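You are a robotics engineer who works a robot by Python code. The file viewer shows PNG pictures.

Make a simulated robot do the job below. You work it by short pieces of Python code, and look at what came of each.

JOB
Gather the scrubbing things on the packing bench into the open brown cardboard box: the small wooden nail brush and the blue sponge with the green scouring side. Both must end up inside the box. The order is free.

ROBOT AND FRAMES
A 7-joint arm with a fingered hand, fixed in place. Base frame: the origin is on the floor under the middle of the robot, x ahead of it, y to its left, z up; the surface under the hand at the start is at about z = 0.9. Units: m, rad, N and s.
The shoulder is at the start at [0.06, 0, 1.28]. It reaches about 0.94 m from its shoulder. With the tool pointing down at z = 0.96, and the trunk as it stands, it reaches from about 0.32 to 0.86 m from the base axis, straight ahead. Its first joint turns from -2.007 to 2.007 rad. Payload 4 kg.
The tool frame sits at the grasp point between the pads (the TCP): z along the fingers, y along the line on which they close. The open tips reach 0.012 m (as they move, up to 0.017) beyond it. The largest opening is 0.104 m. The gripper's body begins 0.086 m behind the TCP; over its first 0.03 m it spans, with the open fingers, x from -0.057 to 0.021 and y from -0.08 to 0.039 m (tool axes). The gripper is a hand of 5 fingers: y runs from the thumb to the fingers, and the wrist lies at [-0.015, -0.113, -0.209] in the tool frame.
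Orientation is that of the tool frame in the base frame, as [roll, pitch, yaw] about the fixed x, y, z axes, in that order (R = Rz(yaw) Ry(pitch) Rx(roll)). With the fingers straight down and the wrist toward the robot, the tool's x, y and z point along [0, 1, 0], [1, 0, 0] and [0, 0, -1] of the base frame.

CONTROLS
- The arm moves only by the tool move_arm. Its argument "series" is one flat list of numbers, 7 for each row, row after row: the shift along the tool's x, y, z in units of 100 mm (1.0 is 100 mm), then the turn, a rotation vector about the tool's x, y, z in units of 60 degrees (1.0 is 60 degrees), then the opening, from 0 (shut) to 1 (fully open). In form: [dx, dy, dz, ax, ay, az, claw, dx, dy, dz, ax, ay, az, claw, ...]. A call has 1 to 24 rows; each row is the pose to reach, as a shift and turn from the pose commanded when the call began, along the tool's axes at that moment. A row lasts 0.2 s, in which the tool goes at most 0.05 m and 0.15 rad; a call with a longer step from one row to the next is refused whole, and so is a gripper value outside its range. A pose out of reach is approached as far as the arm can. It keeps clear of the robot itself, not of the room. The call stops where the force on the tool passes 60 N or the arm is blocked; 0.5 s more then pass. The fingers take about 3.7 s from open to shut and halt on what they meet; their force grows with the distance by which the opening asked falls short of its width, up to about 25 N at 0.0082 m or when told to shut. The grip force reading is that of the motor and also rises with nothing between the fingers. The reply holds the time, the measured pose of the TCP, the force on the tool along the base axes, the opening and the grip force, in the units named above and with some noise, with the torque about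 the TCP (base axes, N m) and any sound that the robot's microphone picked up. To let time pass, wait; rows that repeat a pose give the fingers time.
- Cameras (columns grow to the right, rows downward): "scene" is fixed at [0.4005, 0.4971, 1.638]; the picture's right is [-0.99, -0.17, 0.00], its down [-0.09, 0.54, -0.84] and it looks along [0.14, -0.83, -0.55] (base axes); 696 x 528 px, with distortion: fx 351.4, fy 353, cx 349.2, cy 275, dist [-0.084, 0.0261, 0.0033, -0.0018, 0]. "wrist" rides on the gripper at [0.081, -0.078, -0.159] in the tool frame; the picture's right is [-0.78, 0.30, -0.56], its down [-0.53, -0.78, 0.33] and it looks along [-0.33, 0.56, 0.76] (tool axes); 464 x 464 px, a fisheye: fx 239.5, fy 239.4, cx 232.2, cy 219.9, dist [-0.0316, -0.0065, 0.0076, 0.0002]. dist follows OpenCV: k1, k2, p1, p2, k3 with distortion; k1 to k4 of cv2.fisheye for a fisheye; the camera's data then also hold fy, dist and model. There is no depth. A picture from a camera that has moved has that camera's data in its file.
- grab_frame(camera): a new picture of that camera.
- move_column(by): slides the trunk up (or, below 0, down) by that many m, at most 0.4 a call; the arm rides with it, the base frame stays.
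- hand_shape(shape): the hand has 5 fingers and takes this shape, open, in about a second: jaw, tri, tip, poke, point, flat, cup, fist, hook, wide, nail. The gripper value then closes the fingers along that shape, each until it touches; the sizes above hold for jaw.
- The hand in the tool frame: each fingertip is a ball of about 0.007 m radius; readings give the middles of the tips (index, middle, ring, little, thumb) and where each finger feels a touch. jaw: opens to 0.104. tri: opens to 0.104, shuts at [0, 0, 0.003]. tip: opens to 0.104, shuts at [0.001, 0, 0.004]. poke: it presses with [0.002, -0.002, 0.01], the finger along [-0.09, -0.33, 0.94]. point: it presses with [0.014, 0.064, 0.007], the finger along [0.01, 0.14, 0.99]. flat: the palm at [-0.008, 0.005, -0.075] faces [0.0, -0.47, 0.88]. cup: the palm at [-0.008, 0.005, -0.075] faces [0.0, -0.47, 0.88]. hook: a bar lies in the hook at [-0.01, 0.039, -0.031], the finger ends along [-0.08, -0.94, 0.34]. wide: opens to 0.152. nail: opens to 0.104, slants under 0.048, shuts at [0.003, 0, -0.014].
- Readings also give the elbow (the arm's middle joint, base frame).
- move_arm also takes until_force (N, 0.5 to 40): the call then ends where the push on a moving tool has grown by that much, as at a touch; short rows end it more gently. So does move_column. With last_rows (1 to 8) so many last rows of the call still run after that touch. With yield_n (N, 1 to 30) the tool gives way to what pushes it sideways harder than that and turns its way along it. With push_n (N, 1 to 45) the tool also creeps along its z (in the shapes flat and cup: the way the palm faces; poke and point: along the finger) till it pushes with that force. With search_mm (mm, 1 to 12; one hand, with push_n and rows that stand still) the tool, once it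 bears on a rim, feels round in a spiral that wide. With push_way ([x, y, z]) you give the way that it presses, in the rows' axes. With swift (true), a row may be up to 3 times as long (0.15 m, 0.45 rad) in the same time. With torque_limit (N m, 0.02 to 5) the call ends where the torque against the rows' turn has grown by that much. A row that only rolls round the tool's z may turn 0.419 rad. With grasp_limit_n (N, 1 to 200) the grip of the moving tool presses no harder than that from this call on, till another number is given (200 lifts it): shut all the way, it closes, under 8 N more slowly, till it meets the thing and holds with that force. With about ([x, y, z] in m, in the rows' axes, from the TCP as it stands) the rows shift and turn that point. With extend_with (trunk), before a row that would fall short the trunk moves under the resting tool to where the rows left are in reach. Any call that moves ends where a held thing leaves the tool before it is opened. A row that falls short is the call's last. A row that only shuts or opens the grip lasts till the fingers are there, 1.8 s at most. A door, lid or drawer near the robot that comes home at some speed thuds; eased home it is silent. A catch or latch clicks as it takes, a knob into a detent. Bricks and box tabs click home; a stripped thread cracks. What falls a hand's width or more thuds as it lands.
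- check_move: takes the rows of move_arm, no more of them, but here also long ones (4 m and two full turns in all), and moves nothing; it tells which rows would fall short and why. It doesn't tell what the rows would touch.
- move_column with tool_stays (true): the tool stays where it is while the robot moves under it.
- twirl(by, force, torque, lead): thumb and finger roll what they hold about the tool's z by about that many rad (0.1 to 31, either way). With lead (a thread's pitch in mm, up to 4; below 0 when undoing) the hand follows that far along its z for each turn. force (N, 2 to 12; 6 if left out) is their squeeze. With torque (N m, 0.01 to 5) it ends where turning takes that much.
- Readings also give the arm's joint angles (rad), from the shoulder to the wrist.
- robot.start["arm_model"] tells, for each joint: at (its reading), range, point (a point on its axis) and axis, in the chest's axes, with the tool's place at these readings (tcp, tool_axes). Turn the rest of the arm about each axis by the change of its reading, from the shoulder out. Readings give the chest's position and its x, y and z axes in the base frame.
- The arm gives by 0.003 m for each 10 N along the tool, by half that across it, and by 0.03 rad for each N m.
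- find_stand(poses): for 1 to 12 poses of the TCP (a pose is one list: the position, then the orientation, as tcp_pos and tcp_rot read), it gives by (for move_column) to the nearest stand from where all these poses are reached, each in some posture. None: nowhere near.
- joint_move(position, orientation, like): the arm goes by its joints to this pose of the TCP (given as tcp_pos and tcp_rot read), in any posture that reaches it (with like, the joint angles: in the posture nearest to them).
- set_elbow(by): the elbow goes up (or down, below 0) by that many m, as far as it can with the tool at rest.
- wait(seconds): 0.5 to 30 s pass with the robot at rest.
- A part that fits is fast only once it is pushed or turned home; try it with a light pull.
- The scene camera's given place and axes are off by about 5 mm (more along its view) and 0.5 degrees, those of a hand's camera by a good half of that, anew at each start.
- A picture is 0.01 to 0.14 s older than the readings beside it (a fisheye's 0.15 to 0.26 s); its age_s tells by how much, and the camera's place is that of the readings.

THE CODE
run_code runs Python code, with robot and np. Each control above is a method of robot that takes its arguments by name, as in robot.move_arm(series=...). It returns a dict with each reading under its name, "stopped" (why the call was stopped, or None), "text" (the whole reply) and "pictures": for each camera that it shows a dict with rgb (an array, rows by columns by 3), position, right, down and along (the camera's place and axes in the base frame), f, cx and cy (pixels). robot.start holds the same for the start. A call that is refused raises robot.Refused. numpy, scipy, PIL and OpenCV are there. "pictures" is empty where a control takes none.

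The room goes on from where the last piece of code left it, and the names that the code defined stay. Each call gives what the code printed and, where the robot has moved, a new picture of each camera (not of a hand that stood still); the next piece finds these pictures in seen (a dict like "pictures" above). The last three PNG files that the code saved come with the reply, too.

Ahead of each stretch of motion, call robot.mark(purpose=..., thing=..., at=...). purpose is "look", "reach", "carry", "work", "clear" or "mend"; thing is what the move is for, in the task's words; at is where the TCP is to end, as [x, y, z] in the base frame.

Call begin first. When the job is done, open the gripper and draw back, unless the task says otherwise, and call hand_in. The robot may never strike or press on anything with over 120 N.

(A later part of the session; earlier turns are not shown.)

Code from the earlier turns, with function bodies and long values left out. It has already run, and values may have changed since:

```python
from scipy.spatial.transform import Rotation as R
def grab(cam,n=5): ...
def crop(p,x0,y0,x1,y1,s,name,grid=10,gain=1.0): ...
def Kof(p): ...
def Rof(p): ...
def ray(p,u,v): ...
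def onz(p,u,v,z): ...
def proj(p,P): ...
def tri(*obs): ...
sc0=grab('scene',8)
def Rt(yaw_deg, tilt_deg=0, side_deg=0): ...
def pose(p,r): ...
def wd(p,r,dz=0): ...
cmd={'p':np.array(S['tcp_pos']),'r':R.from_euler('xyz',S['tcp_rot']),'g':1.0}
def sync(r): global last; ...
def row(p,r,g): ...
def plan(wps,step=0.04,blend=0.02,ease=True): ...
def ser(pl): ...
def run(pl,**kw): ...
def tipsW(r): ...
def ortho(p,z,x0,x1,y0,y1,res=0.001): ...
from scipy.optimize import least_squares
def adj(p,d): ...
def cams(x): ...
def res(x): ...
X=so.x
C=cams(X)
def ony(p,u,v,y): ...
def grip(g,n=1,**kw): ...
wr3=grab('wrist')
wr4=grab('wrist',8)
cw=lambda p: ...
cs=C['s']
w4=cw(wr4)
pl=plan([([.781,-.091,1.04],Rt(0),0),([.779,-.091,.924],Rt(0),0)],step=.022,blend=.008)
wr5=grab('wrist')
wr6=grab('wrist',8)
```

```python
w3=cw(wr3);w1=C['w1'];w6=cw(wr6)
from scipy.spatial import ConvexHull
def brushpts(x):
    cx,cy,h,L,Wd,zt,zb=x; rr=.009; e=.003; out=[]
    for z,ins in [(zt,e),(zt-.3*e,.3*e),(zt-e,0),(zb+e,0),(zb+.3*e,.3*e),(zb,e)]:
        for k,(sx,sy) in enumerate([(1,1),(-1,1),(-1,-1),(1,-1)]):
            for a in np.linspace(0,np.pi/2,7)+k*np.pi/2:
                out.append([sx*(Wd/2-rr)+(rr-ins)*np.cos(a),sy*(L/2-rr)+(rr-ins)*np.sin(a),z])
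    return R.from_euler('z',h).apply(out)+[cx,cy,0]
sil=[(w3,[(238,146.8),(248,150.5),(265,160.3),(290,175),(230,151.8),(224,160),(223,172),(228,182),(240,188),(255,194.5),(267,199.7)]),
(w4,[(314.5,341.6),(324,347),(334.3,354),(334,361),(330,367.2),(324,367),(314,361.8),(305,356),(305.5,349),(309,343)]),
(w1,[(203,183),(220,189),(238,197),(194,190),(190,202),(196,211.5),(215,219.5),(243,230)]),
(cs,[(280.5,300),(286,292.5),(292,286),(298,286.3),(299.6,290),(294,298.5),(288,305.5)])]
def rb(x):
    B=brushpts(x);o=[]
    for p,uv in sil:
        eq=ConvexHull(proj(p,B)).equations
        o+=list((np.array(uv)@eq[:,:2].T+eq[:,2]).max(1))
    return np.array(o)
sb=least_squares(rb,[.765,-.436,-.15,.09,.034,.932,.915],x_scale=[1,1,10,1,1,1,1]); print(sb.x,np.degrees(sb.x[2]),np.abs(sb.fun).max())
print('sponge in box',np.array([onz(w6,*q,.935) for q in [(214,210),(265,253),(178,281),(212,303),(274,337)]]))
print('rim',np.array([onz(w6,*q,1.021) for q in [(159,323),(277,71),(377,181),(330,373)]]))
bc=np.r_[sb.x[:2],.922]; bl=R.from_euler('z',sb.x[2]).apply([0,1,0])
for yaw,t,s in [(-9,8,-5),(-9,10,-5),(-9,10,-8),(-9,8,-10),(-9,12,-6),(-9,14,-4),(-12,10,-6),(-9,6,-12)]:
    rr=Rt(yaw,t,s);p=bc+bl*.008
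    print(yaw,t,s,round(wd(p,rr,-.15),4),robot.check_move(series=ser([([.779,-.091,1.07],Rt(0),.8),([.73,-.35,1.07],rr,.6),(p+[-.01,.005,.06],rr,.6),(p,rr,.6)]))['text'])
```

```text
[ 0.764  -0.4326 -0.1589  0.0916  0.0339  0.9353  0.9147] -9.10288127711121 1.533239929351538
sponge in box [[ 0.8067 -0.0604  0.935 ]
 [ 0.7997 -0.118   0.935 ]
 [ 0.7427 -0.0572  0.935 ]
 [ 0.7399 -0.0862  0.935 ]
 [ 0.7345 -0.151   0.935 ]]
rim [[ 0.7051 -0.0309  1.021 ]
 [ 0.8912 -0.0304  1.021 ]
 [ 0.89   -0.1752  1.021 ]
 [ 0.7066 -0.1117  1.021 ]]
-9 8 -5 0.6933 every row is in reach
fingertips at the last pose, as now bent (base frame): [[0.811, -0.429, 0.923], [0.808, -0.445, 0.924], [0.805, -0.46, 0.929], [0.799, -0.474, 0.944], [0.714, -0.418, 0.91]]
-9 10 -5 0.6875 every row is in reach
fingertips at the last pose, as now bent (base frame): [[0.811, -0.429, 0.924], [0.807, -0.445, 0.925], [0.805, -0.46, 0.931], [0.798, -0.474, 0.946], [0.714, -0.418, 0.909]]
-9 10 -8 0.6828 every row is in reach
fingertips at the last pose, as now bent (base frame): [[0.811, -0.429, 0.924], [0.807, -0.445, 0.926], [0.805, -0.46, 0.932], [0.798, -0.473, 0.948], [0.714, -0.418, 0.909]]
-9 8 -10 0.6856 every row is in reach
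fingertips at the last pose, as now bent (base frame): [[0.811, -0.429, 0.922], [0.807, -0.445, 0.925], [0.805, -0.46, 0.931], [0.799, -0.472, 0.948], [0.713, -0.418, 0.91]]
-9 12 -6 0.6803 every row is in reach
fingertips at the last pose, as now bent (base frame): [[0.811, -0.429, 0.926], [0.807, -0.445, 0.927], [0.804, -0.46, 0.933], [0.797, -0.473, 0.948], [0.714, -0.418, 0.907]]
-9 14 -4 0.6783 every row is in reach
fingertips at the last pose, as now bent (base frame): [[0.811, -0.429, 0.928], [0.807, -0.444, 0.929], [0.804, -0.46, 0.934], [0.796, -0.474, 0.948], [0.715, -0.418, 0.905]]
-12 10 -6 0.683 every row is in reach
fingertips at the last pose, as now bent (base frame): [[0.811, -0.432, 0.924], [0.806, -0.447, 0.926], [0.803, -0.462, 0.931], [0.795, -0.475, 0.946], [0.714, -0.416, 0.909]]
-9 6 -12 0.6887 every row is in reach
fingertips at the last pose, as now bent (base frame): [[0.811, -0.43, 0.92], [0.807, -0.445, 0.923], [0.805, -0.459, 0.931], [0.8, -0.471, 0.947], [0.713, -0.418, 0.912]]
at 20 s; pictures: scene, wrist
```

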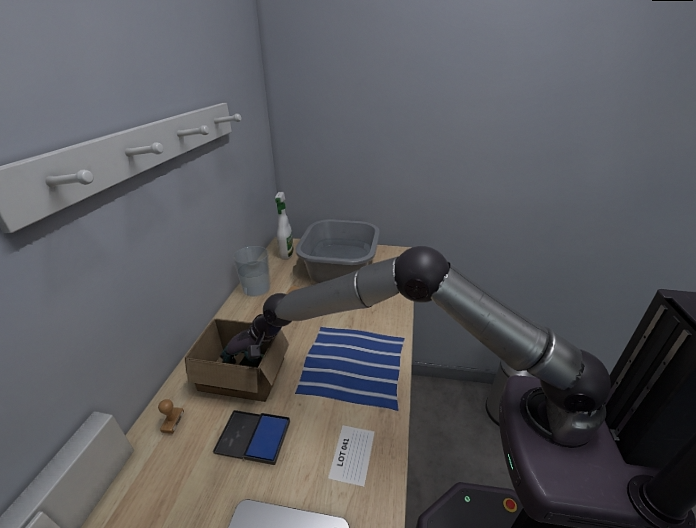

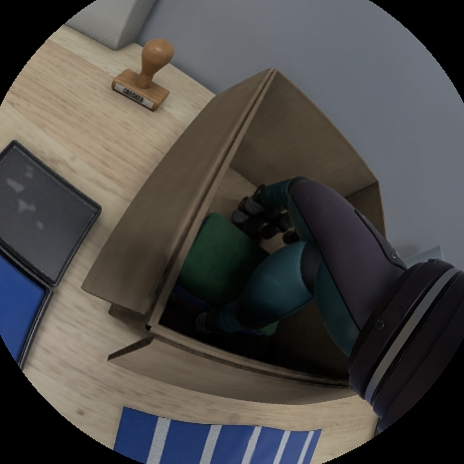

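```python
Rb=Rt(-9,9,-6); pb=np.r_[sb.x[:2],.927]+bl*.007
pre=pb+[-.008,.006,.06]
robot.mark(purpose='reach',thing='small wooden nail brush',at=[float(v) for v in pre])
pl=plan([([.778,-.091,.97],Rt(0),.8),([.778,-.091,1.075],Rt(0,2),.72),([.745,-.27,1.075],Rt(-5,6,-3),.6),(pre+[-.008,.02,.05],Rb,.6),(pre,Rb,.6)],step=.036,blend=.016)
print(len(pl),max(wd(p,q,-.15) for p,q,g in pl),robot.check_move(series=ser(pl))['text'])
r=run(pl); r7=r
wr7=grab('wrist',8); sc7=grab('scene'); w7=cw(wr7)
def over(p,B,col=(255,0,0)):
    q=dict(p); im=p['rgb'].copy(); uv=proj(p,B); h=ConvexHull(uv)
    for u,v in uv[h.vertices]: im[int(round(v)),int(round(u))]=col
    q['rgb']=im; return q
crop(over(w7,brushpts(sb.x)),140,180,320,350,5,'a.png',gain=1.2)
crop(sc7,170,230,340,410,5,'b.png',gain=1.3)
```

```text
17 0.6805046678855228 every row is in reach
fingertips at the last pose, as now bent (base frame): [[0.803, -0.424, 0.988], [0.799, -0.44, 0.99], [0.797, -0.455, 0.996], [0.79, -0.469, 1.011], [0.706, -0.413, 0.975]]
time_s: 24.6
tcp_pos: [0.7554, -0.4199, 0.9863]
tcp_rot: [2.985, 0.103, 1.393]
contact_force: [0.8, 1.1, 1.6]
torque: [0.01, -0.01, -0.03]
grip_width: 0.0613
finger_force: 0.0
shape: jaw
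fingertips: [[0.0065, 0.0378, 0.0043], [-0.0108, 0.0384, 0.0039], [-0.0283, 0.0395, -0.0004], [-0.0432, 0.0407, -0.0113], [-0.0007, -0.0389, 0.0029]]
joint angles: [0.616, 1.241, 0.009, 0.52, 0.403, 0.641, -0.714]
elbow: [0.3305, -0.1936, 1.2445]
joints allow a turn about the tool's z of: [1.222, -0.175]
trunk travel left (down, up): [-0.71, 0.28]
chest position: [0.0034, -0.0012, 1.1302]
chest axes: [[1.0, 0.0, -0.0021], [0.0, 1.0, 0.0008], [0.0021, -0.0008, 1.0]]
at 25 s; pictures: scene, wrist, a.png, b.png
```

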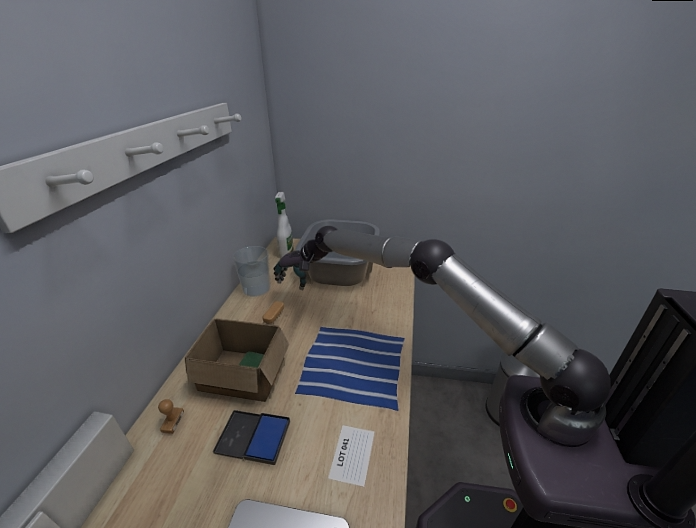

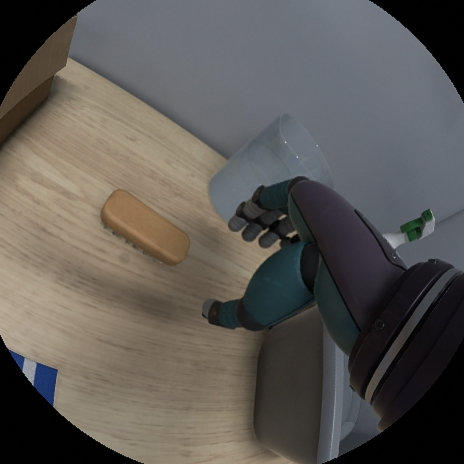

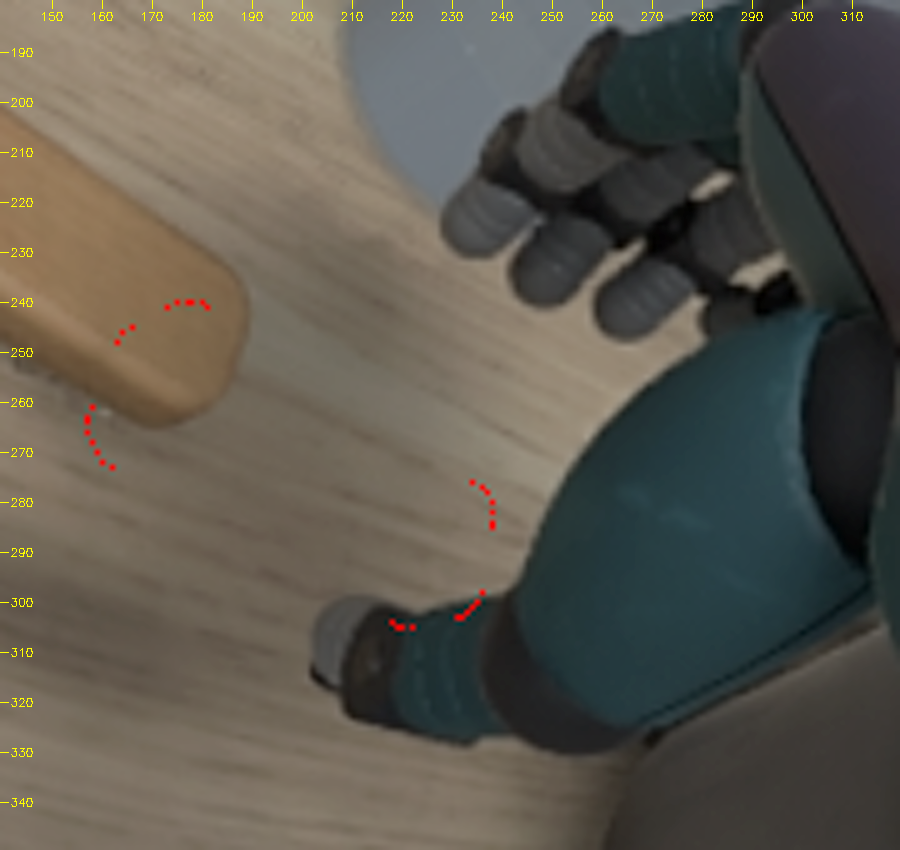

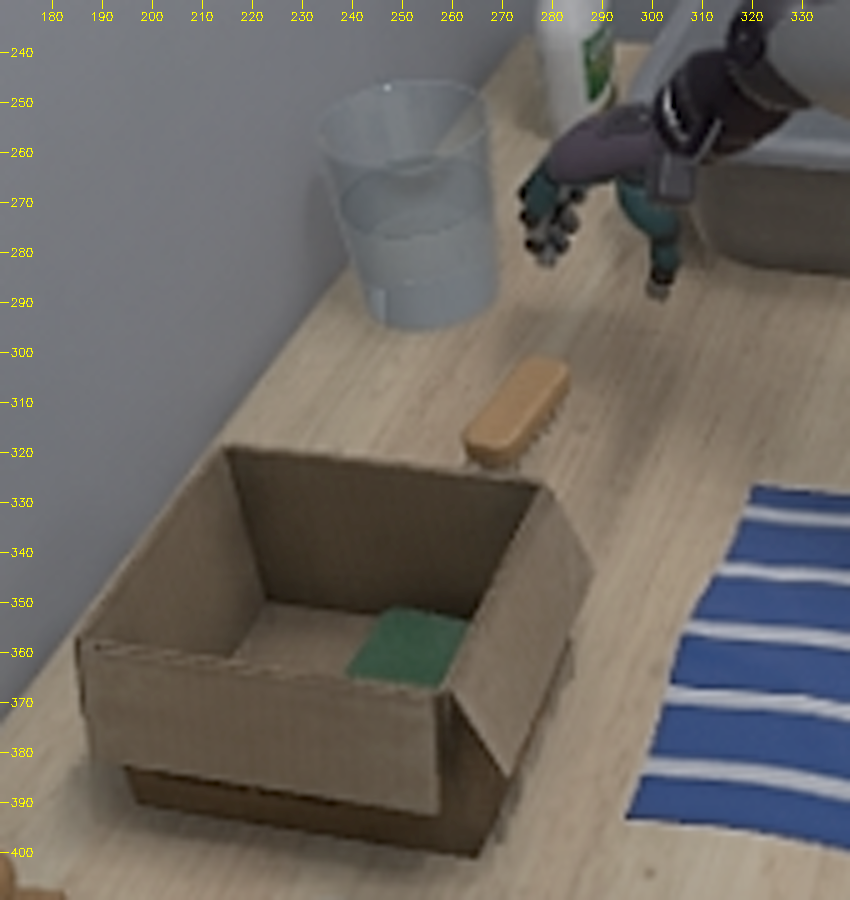

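```python
wr8=grab('wrist',8); sc8=grab('scene',8); w8=cw(wr8)
crop(wr8,90,175,205,280,9,'a.png',gain=1.2)
crop(sc8,250,290,300,335,16,'b.png',gain=1.2)
d=np.abs(sc8['rgb'].astype(float)/sc8['rgb'][400:500,180:400].mean()-sc0['rgb']/sc0['rgb'][400:500,180:400].mean())*300
crop({'rgb':np.clip(d,0,255).astype(np.uint8)},130,170,430,500,3,'c.png',grid=50)
```

```text
at 25 s; pictures: a.png, b.png, c.png
```

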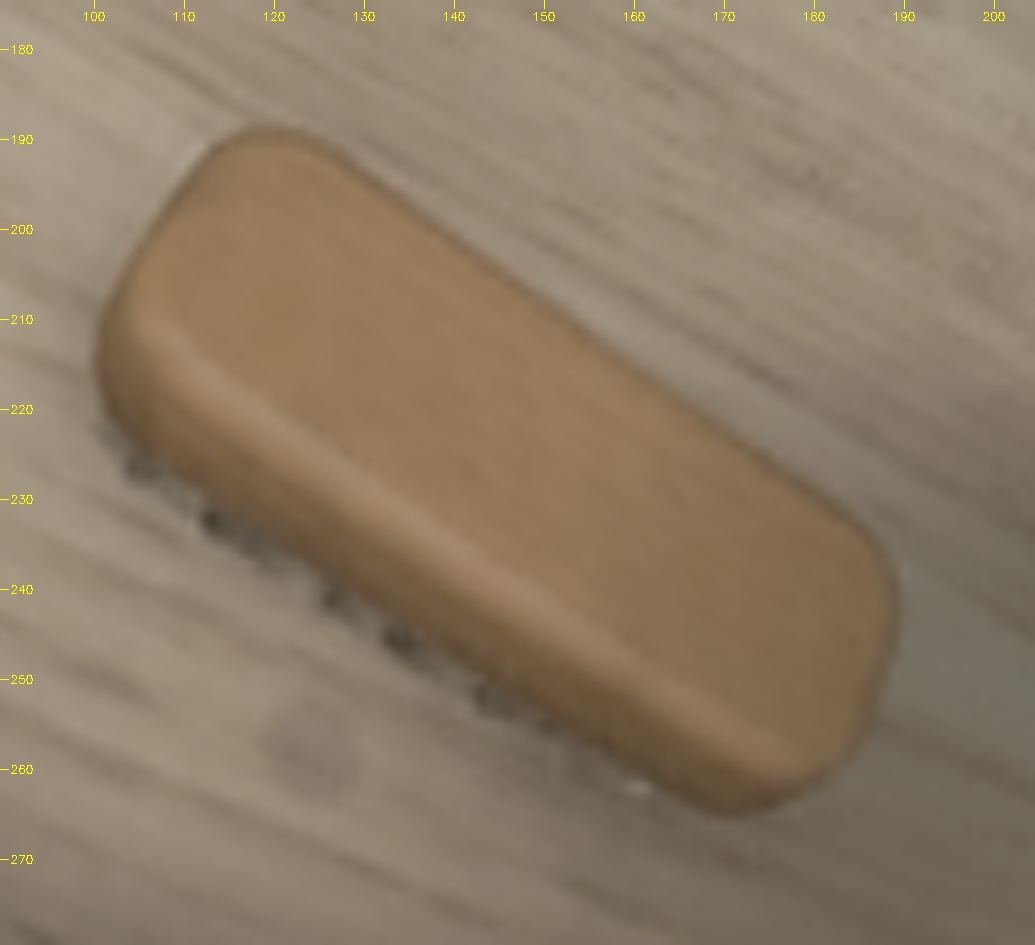

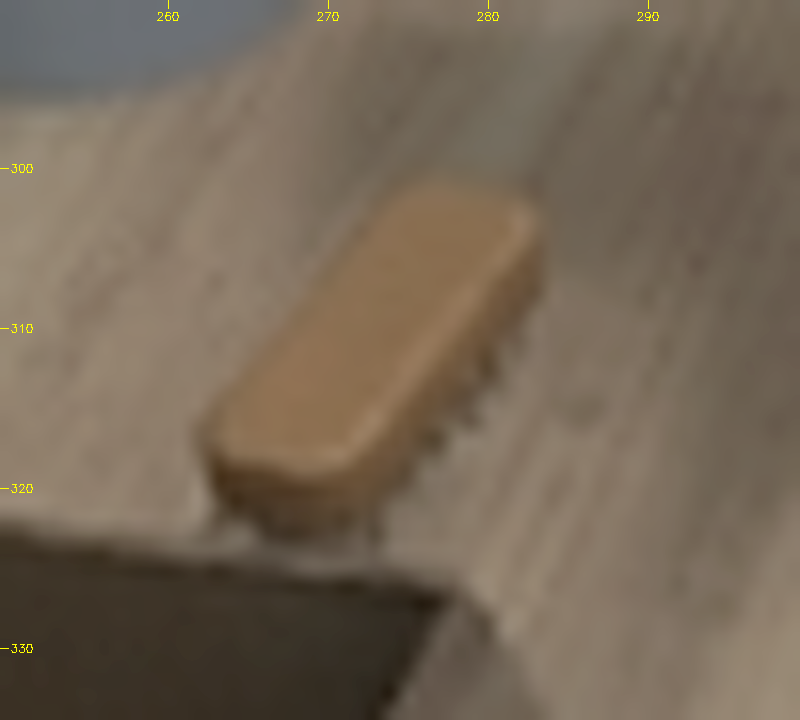

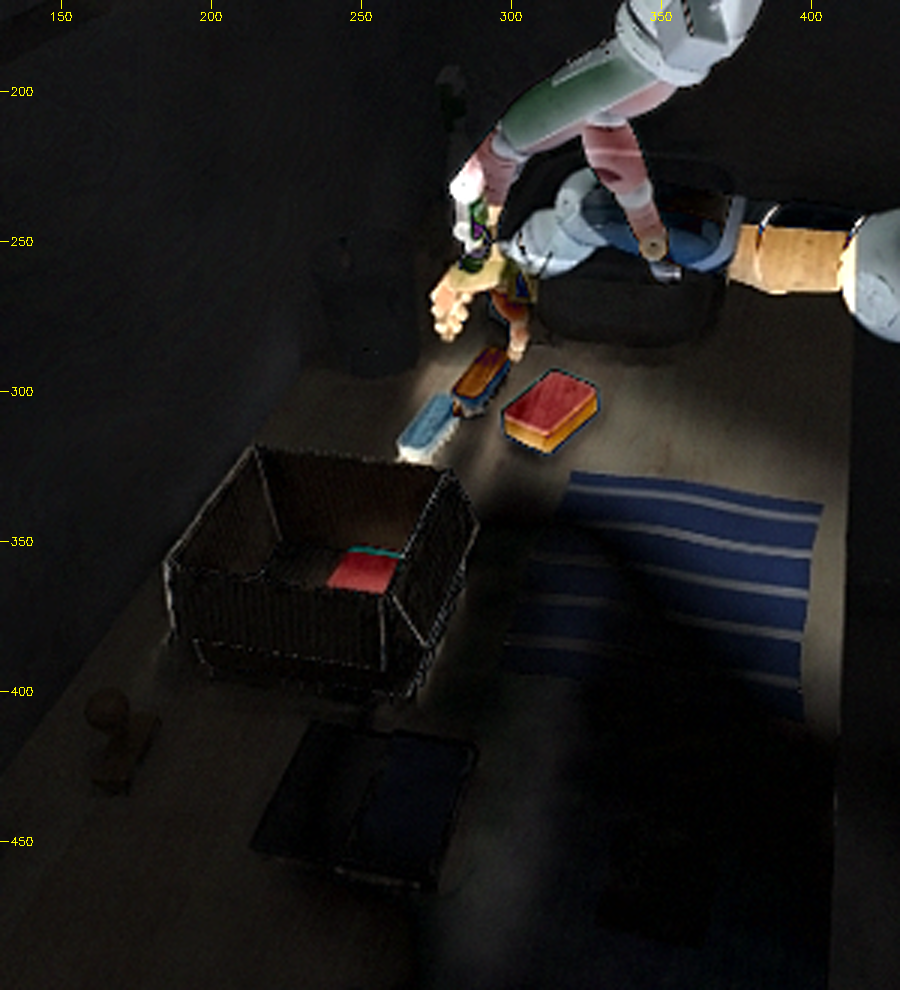

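```python
sil=[(w8,[(119,188.2),(126,190.5),(145,204.5),(165,219),(185,233.5),(189.6,243),(186.5,255),(181,262),(171,265.5),(150,253.8),(125,238),(106,224.5),(100,214),(103,205),(111,193)]),
(cs,[(262,317),(268,309),(275,301.2),(282,301.8),(283.4,306),(278,314.5),(271,322.7),(264,321.5)])]
x_old=sb.x.copy()
s2=least_squares(lambda y: rb(np.r_[y,x_old[3:]]),[.79,-.35,-.15]); print(s2.x,np.degrees(s2.x[2]),np.abs(s2.fun).max())
s3=least_squares(rb,np.r_[s2.x,x_old[3:]]); print(s3.x,np.degrees(s3.x[2]),np.abs(s3.fun).max())
print('knot',tri((w8,124,257.5),(w3,188,176.5),(w1,163,208),(cs,285.8,315.3)))
print('flap corner',tri((w8,66,66),(w1,70,70),(w3,65,45)))
bl=R.from_euler('z',s2.x[2]).apply([0,1,0]); pb=np.r_[s2.x[:2],.927]+bl*.007
for yaw,t,s in [(-9,9,-6),(-9,9,-3),(-9,8,-3),(-9,7,-2),(-9,8,0)]:
    rr=Rt(yaw,t,s)
    print(yaw,t,s,round(wd(pb,rr,-.15),4),'cam',pb+rr.apply([.081,-.078,-.159]),robot.check_move(series=ser([(pb+[-.005,0,.05],rr,.6),(pb,rr,.6)]))['text'])
```

```text
[ 0.7862 -0.3614 -0.1706] -9.772751537728297 5.587928064252338
[ 0.7995 -0.3688 -0.1389  0.1041  0.0398  0.9119  0.8941] -7.958439342805974 2.3723991343468924
knot (array([ 0.7588, -0.3576,  0.8996]), [0.0013339551004605402, 0.0010411242925788657, 0.0004279635015292916, 0.00035036704431877654])
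flap corner (array([ 1.009 , -0.1289,  0.858 ]), [0.015750741974279926, 0.011099736194292538, 0.018866447928534896])
-9 9 -6 0.6702 cam [ 0.7034 -0.2428  1.0626] every row is in reach
fingertips at the last pose, as now bent (base frame): [[0.825, -0.356, 0.927], [0.822, -0.372, 0.929], [0.819, -0.389, 0.935], [0.817, -0.402, 0.949], [0.748, -0.35, 0.917]]
-9 9 -3 0.674 cam [ 0.7014 -0.2506  1.0674] every row is in reach
fingertips at the last pose, as now bent (base frame): [[0.825, -0.356, 0.928], [0.822, -0.372, 0.929], [0.819, -0.389, 0.933], [0.817, -0.403, 0.946], [0.748, -0.35, 0.917]]
-9 8 -3 0.6771 cam [ 0.7038 -0.251   1.0692] every row is in reach
fingertips at the last pose, as now bent (base frame): [[0.825, -0.356, 0.927], [0.822, -0.372, 0.928], [0.819, -0.389, 0.933], [0.817, -0.403, 0.946], [0.748, -0.35, 0.918]]
-9 7 -2 0.6815 cam [ 0.7057 -0.254   1.0724] every row is in reach
fingertips at the last pose, as now bent (base frame): [[0.825, -0.355, 0.926], [0.822, -0.372, 0.927], [0.82, -0.389, 0.932], [0.818, -0.403, 0.944], [0.748, -0.349, 0.918]]
-9 8 0 0.6811 cam [ 0.7019 -0.259   1.0736] every row is in reach
fingertips at the last pose, as now bent (base frame): [[0.825, -0.355, 0.927], [0.822, -0.372, 0.927], [0.82, -0.389, 0.931], [0.818, -0.404, 0.944], [0.748, -0.349, 0.918]]
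at 25 s; pictures: scene, wrist
```

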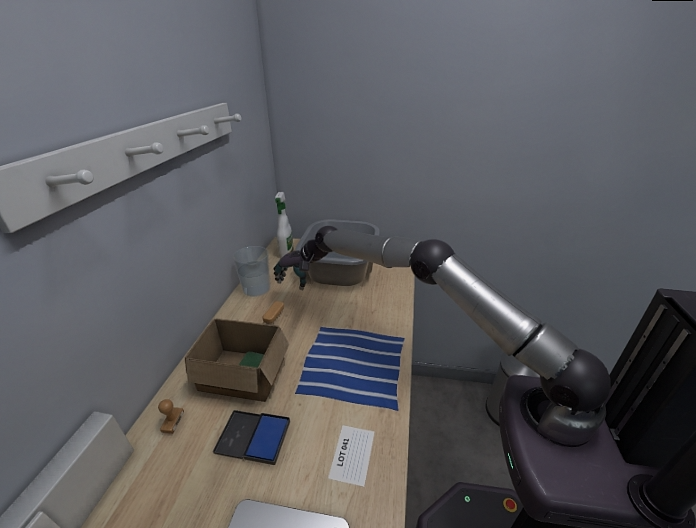

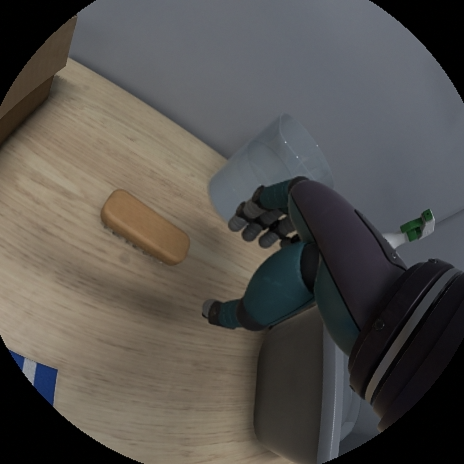

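```python
print(s2.fun)
silall=sil
for s_ in silall:
    sil=[s_]; t=least_squares(lambda y: rb(np.r_[y,x_old[3:]]),[.79,-.35,-.15]); print(t.x,np.degrees(t.x[2]),np.abs(t.fun).max())
wr9=grab('wrist',8); sc9=grab('scene',8); w9=cw(wr9)
print(wr8['position'],wr9['position'],wr9['age_s'],sc9['age_s'])
B=brushpts(np.r_[s2.x,x_old[3:]])
c9=dict(cs);c9['rgb']=sc9['rgb']
crop(over(w9,B),90,175,205,280,8,'a.png',gain=1.2)
crop(over(c9,B),250,290,300,335,16,'b.png',gain=1.2)
```

```text
[-0.4384 -0.4991 -0.414  -0.1343  0.1893  1.0875  2.3402  1.2059 -0.0154
 -0.187   0.99    0.6559 -0.5173  0.1977  0.523   4.988   0.4094  0.1999
 -4.5582 -1.8858 -0.7511  4.2947  5.5879]
[ 0.7858 -0.3621 -0.1574] -9.019649482512904 1.6348618510214692
[ 0.7926 -0.3397 -0.1608] -9.213715546292939 0.29290946171673227
[ 0.6723 -0.3071  1.1221] [ 0.6723 -0.3071  1.1221] 0.258 0.023
at 25 s; pictures: a.png, b.png
```

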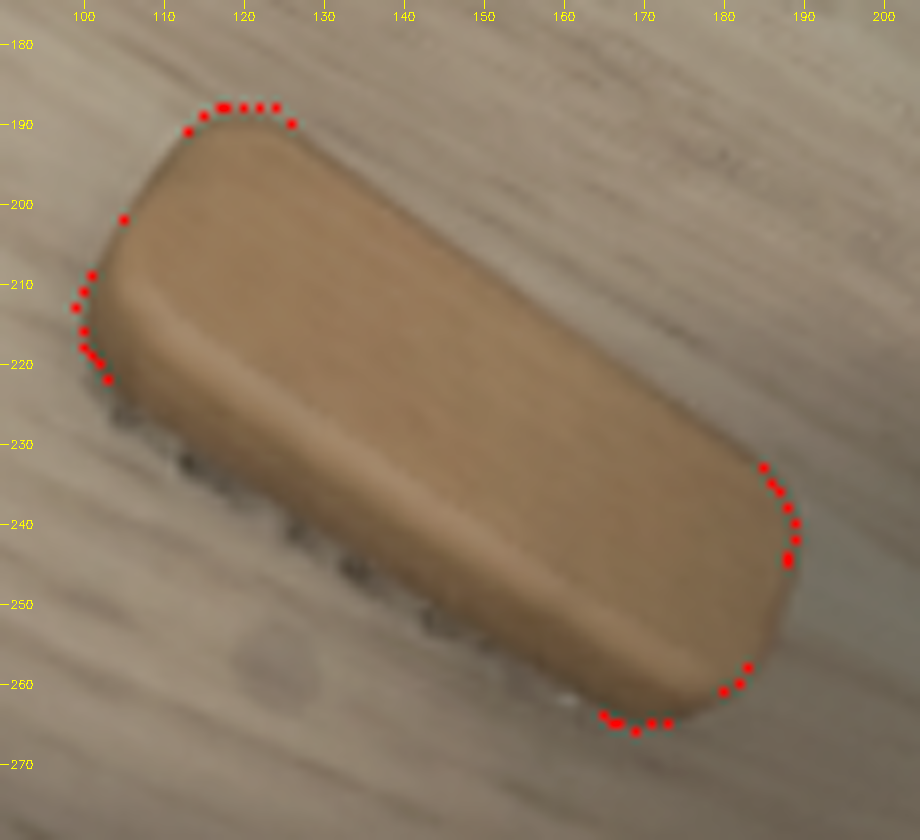

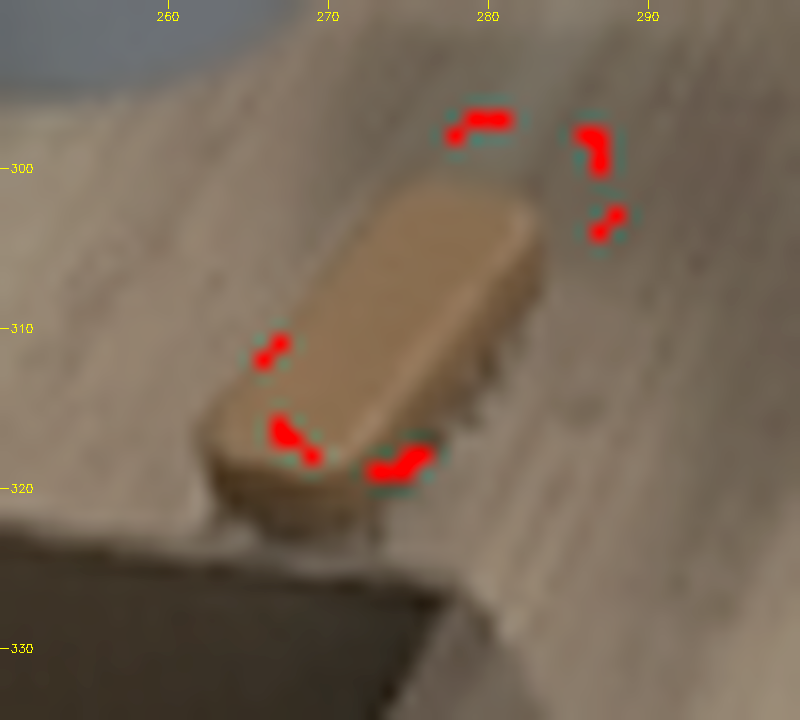

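```python
r=robot.wait(seconds=1.0); sync(r); print(r['text'])
wr9=grab('wrist',8); sc9=grab('scene',8); w9=cw(wr9)
c9=dict(cs);c9['rgb']=sc9['rgb']
B=brushpts(np.r_[t.x,x_old[3:]])
crop(over(w9,B),40,140,205,280,6,'a.png',gain=1.2)
crop(over(c9,B),245,290,300,340,16,'b.png',gain=1.2)
```

```text
time_s: 25.6
tcp_pos: [0.7555, -0.4198, 0.9863]
tcp_rot: [2.985, 0.103, 1.393]
contact_force: [0.9, 0.0, 0.0]
mean force: [0.02, 0.02, -0.02]
torque: [0.0, 0.0, -0.01]
grip_width: 0.0613
finger_force: 0.0
shape: jaw
fingertips: [[0.0065, 0.0378, 0.0043], [-0.0108, 0.0384, 0.0039], [-0.0283, 0.0395, -0.0004], [-0.0432, 0.0407, -0.0113], [-0.0007, -0.0389, 0.0029]]
joint angles: [0.616, 1.241, 0.007, 0.52, 0.403, 0.641, -0.714]
elbow: [0.3278, -0.1934, 1.2443]
trunk travel left (down, up): [-0.71, 0.28]
chest position: [0.0034, -0.0012, 1.1302]
chest axes: [[1.0, 0.0, -0.0021], [0.0, 1.0, 0.0008], [0.0021, -0.0008, 1.0]]
at 26 s; pictures: scene, wrist, a.png, b.png
```

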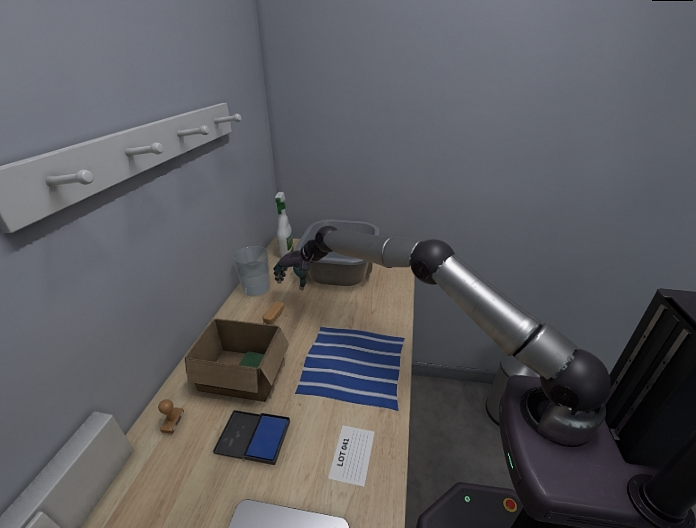

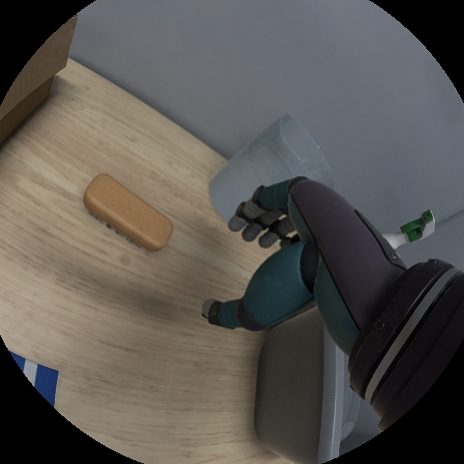

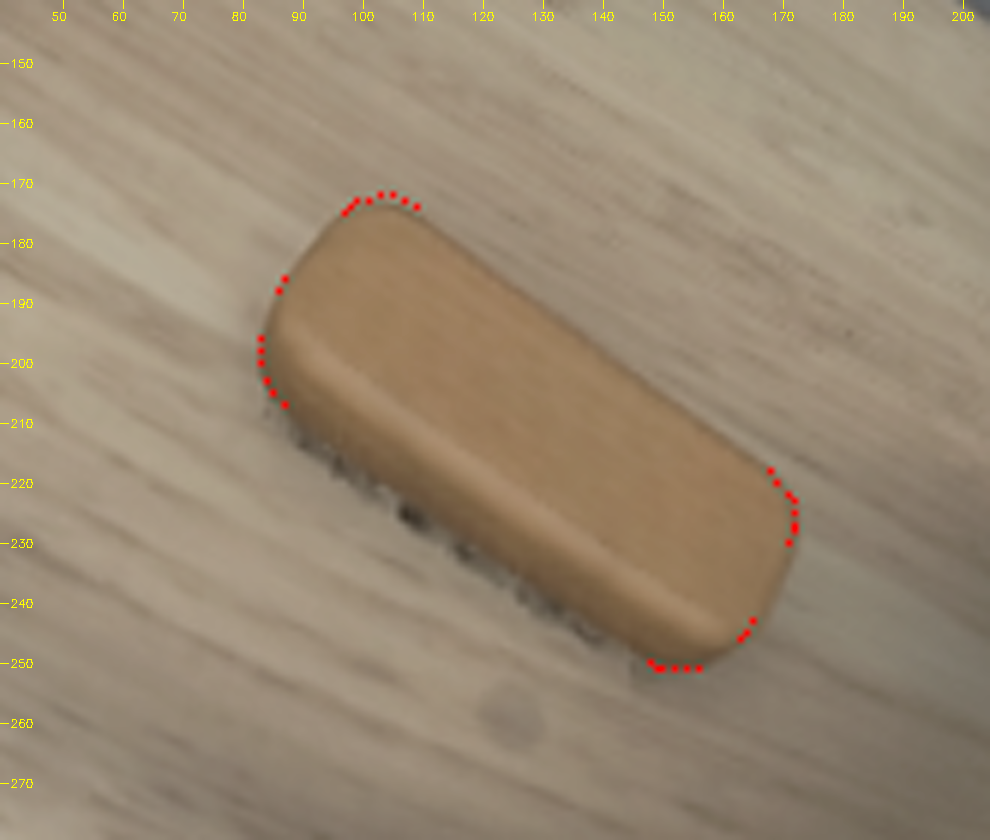

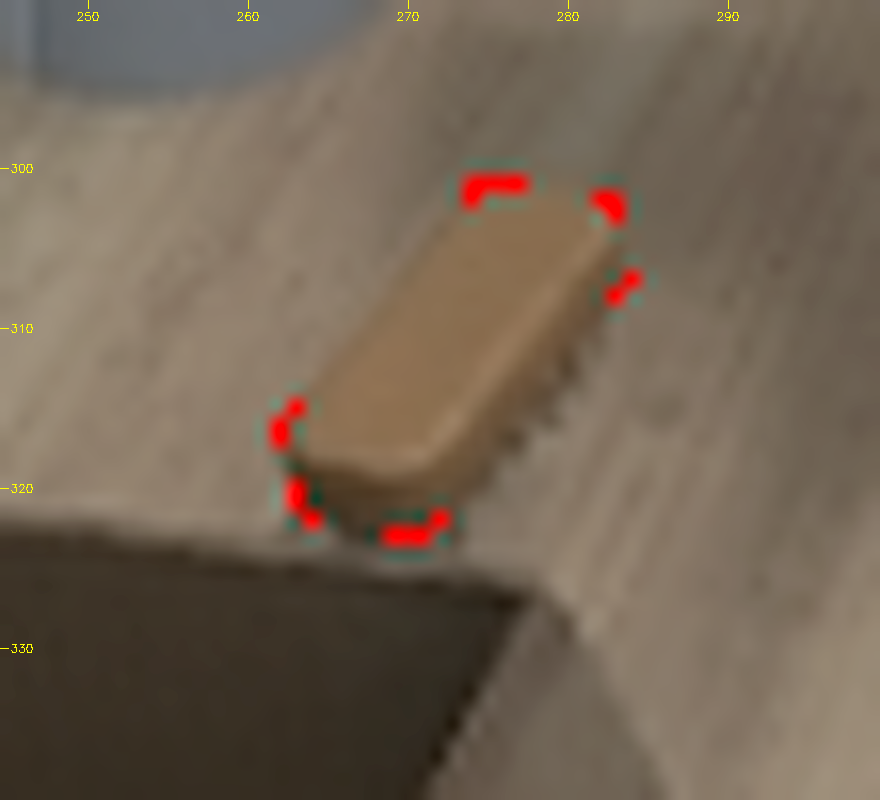

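```python
Rb=Rt(-9,7,-2); bl=R.from_euler('z',-.159).apply([0,1,0]); pb=np.array([.792,-.340,.927])+bl*.007
robot.mark(purpose='reach',thing='small wooden nail brush',at=[float(v) for v in pb])
pl=plan([(pb+[-.002,0,.048],Rb,.6),(pb,Rb,.6)],step=.022,blend=.01)
print(len(pl),max(wd(p,q,-.15) for p,q,g in pl),robot.check_move(series=ser(pl))['text'])
r=run(pl)
wr10=grab('wrist',8); w10=cw(wr10); sc10=grab('scene')
c10=dict(cs);c10['rgb']=sc10['rgb']
crop(over(w10,B),140,180,320,350,5,'a.png',gain=1.3)
crop(over(c10,B),240,270,310,340,12,'b.png',gain=1.3)
print(tipsW(r))
```

```text
9 0.6785668774010718 every row is in reach
fingertips at the last pose, as now bent (base frame): [[0.83, -0.334, 0.926], [0.827, -0.351, 0.927], [0.825, -0.368, 0.932], [0.823, -0.382, 0.944], [0.754, -0.328, 0.918]]
time_s: 27.9
tcp_pos: [0.7921, -0.334, 0.9249]
tcp_rot: [3.02, 0.034, 1.413]
contact_force: [-0.1, 0.0, -0.5]
torque: [0.0, -0.02, -0.02]
grip_width: 0.0613
finger_force: 0.0
shape: jaw
fingertips: [[0.0065, 0.0378, 0.0043], [-0.0108, 0.0384, 0.0039], [-0.0283, 0.0395, -0.0004], [-0.0432, 0.0407, -0.0113], [-0.0007, -0.0389, 0.0029]]
joint angles: [0.496, 1.307, 0.0, 0.553, 0.391, 0.569, -0.604]
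elbow: [0.3588, -0.1604, 1.2222]
joints allow a turn about the tool's z of: [1.047, -0.349]
trunk travel left (down, up): [-0.71, 0.28]
chest position: [0.0036, -0.001, 1.1302]
chest axes: [[1.0, 0.0, -0.0023], [0.0, 1.0, 0.0006], [0.0023, -0.0006, 1.0]]
[[ 0.8307 -0.3336  0.925 ]
 [ 0.8285 -0.3507  0.9261]
 [ 0.8264 -0.3679  0.931 ]
 [ 0.8239 -0.3822  0.9425]
 [ 0.7542 -0.3289  0.9173]]
at 28 s; pictures: scene, wrist, a.png, b.png
```

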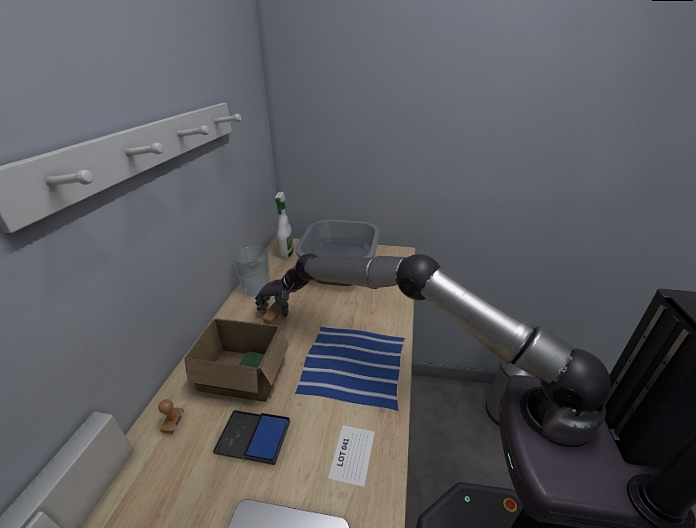

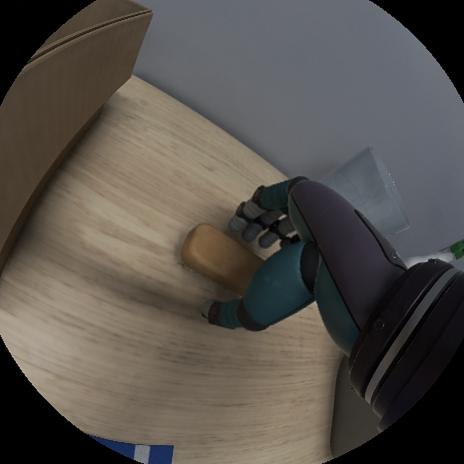

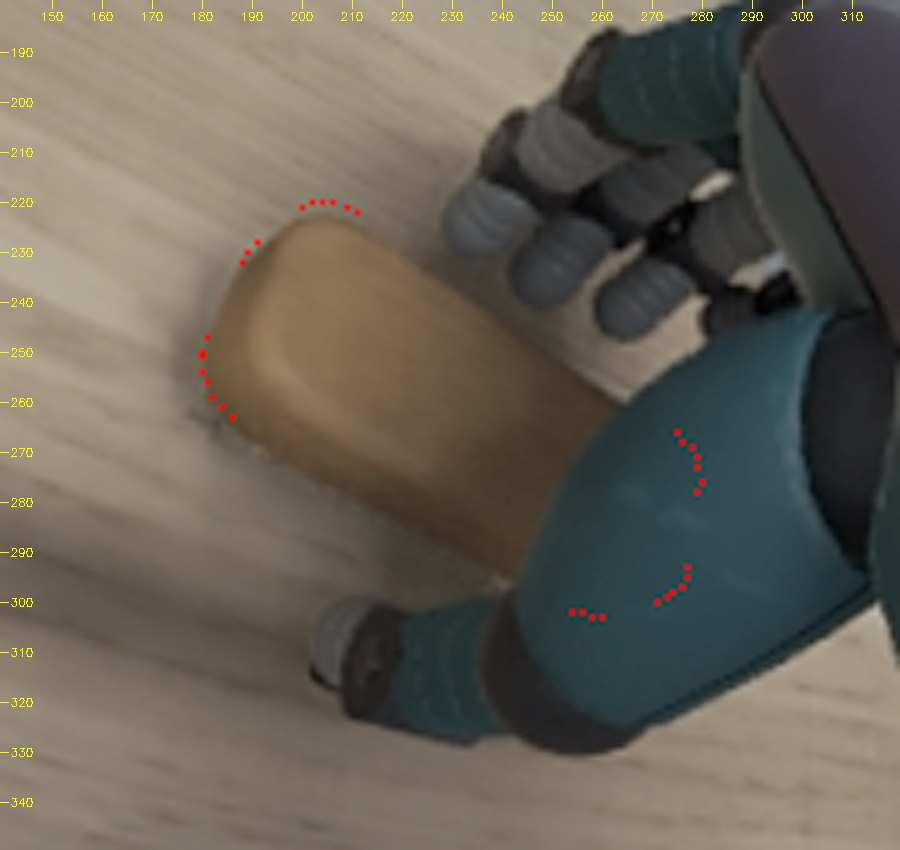

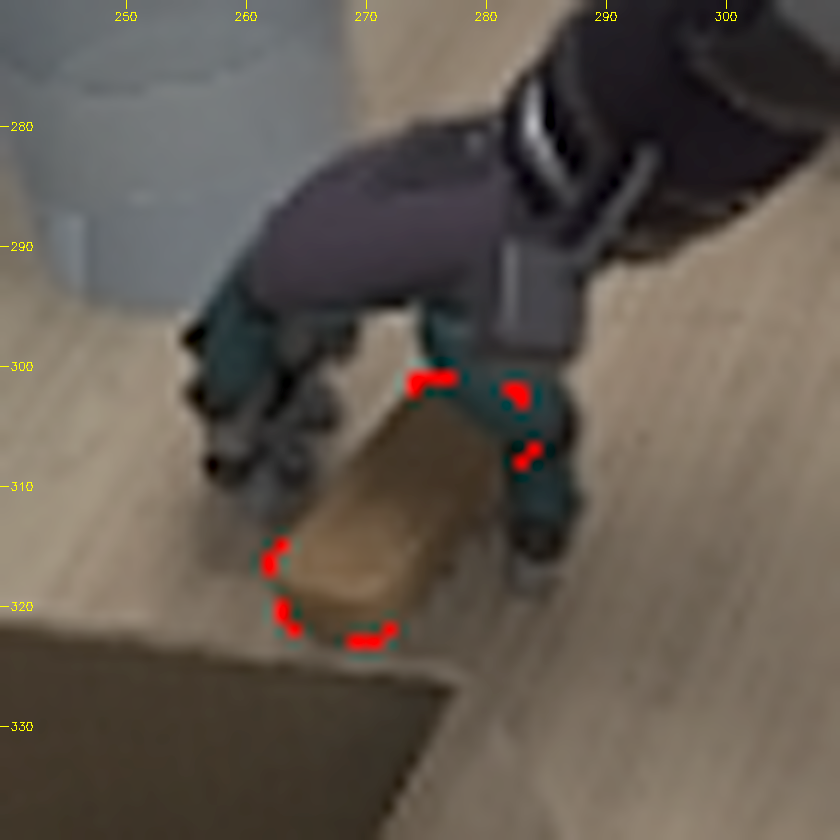

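```python
r=grip(0.0,2,grasp_limit_n=10); rg=r
wr11=grab('wrist',8); w11=cw(wr11)
crop(over(w11,B),140,180,320,350,5,'a.png',gain=1.3)
print(tipsW(r))
```

```text
time_s: 30.0
tcp_pos: [0.7921, -0.3337, 0.9254]
tcp_rot: [3.022, 0.037, 1.414]
contact_force: [-0.2, 0.0, 0.9]
mean force: [-0.16, -0.09, 0.32]
torque: [0.02, 0.0, -0.02]
grip_width: 0.0291
finger_force: 10.4
shape: jaw
fingertips: [[0.006, 0.0211, 0.0043], [-0.0105, 0.0195, 0.0035], [-0.0284, 0.0197, 0.0001], [-0.0436, 0.0157, -0.0113], [0.0005, -0.0269, 0.0028]]
touch: [[0.0057, 0.0156, 0.003], [-0.0103, 0.0146, 0.0028], [-0.0275, 0.0148, 0.0009], -, [0.0013, -0.0212, 0.0042]]
joint angles: [0.494, 1.306, 0.0, 0.553, 0.391, 0.569, -0.602]
elbow: [0.3588, -0.1604, 1.2222]
joints allow a turn about the tool's z of: [1.047, -0.349]
trunk travel left (down, up): [-0.71, 0.28]
chest position: [0.0035, -0.0009, 1.1302]
chest axes: [[1.0, 0.0, -0.0022], [0.0, 1.0, 0.0005], [0.0022, -0.0005, 1.0]]
[[ 0.8142 -0.3312  0.9234]
 [ 0.81   -0.3472  0.9246]
 [ 0.807  -0.3647  0.9287]
 [ 0.7994 -0.3785  0.9401]
 [ 0.7661 -0.3293  0.9194]]
at 30 s; pictures: scene, wrist, a.png
```

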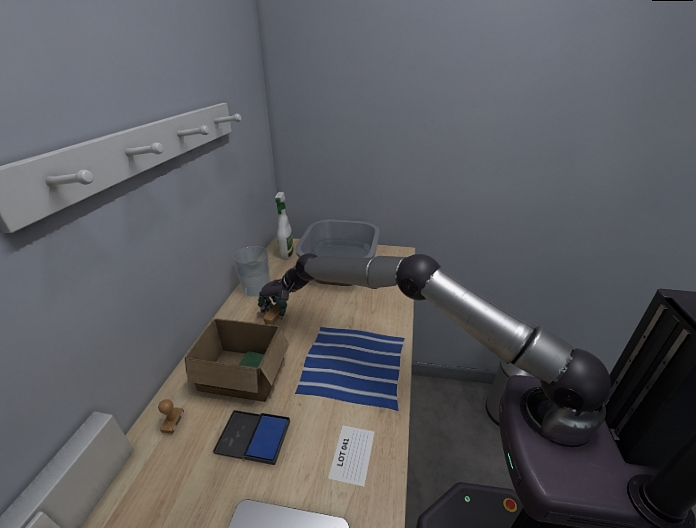

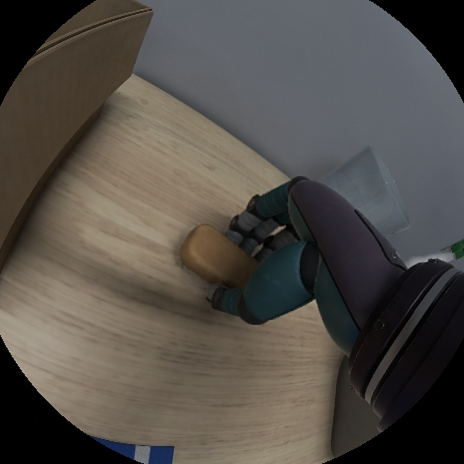

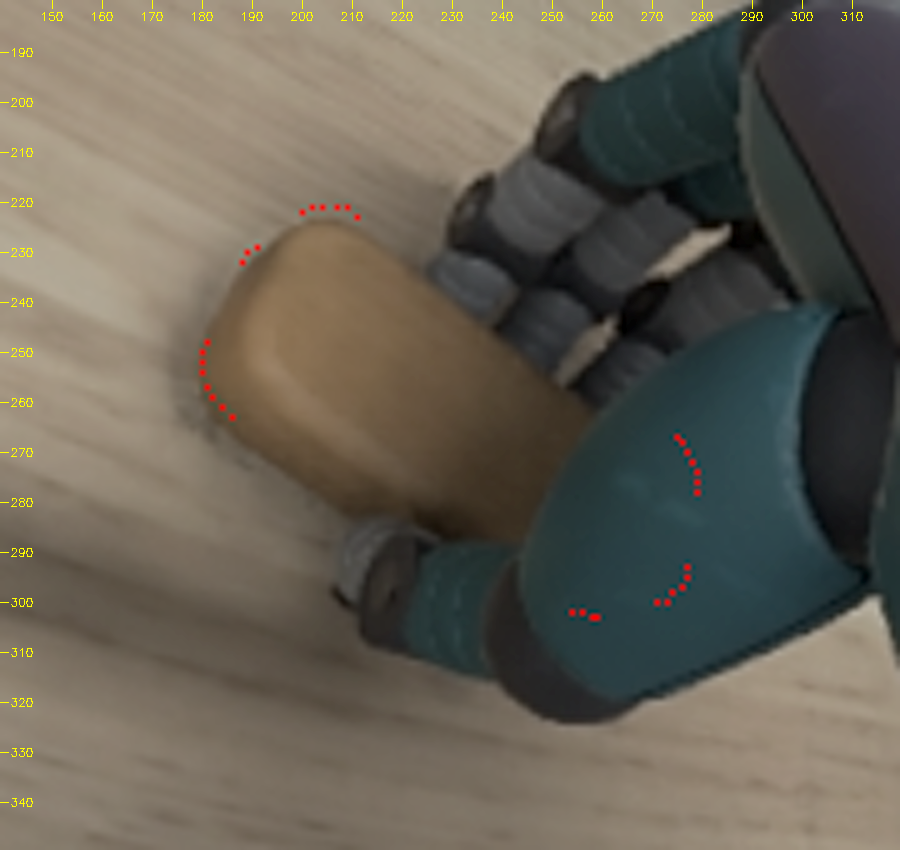

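```python
Rp=Rt(-1,8,-2)
robot.mark(purpose='carry',thing='small wooden nail brush',at=[.839,-.092,.930])
pl=plan([(cmd['p']+[0,0,.07],Rb,0),([.797,-.295,1.08],Rt(-7,7,-2),0),([.838,-.105,1.088],Rp,0),([.839,-.092,1.07],Rp,0)],step=.034,blend=.018)
print(len(pl),max(wd(p,q,-.15) for p,q,g in pl),robot.check_move(series=ser(pl))['text'])
r=run(pl); r12=r
wr12=grab('wrist',8); w12=cw(wr12); sc12=grab('scene',8)
Bt=R.from_euler('xyz',rg['tcp_rot']).inv().apply(B-rg['tcp_pos'])
Bn=cmd['p']+cmd['r'].apply(Bt)
crop(over(w12,Bn),70,150,330,430,3.6,'a.png',gain=1.5,grid=20)
crop(sc12,160,275,300,405,7,'b.png',gain=1.3)
```

```text
13 0.6777760192127277 every row is in reach
fingertips at the last pose, as now bent (base frame): [[0.86, -0.087, 1.07], [0.859, -0.104, 1.071], [0.857, -0.121, 1.075], [0.852, -0.136, 1.087], [0.813, -0.091, 1.065]]
time_s: 33.6
tcp_pos: [0.8406, -0.0923, 1.0722]
tcp_rot: [3.0, 0.031, 1.547]
contact_force: [0.3, -0.4, -0.7]
torque: [0.01, -0.01, 0.04]
grip_width: 0.0291
finger_force: 10.0
shape: jaw
fingertips: [[0.0056, 0.0199, 0.004], [-0.0105, 0.0195, 0.0035], [-0.0269, 0.0199, -0.0006], [-0.0436, 0.0157, -0.0113], [0.0004, -0.0258, 0.0026]]
touch: [[0.0061, 0.0145, 0.0034], [-0.0114, 0.0152, 0.0029], [-0.0268, 0.014, -0.0001], -, [0.0001, -0.0215, 0.0037]]
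joint angles: [0.101, 1.011, -0.148, 0.714, 0.3, 0.644, -0.284]
elbow: [0.3558, -0.0299, 1.3182]
joints allow a turn about the tool's z of: [1.047, -0.524]
trunk travel left (down, up): [-0.71, 0.28]
chest position: [0.0036, 0.0005, 1.1302]
chest axes: [[1.0, 0.0, -0.0024], [0.0, 1.0, -0.0003], [0.0024, 0.0003, 1.0]]
at 34 s; pictures: scene, wrist, a.png, b.png
```

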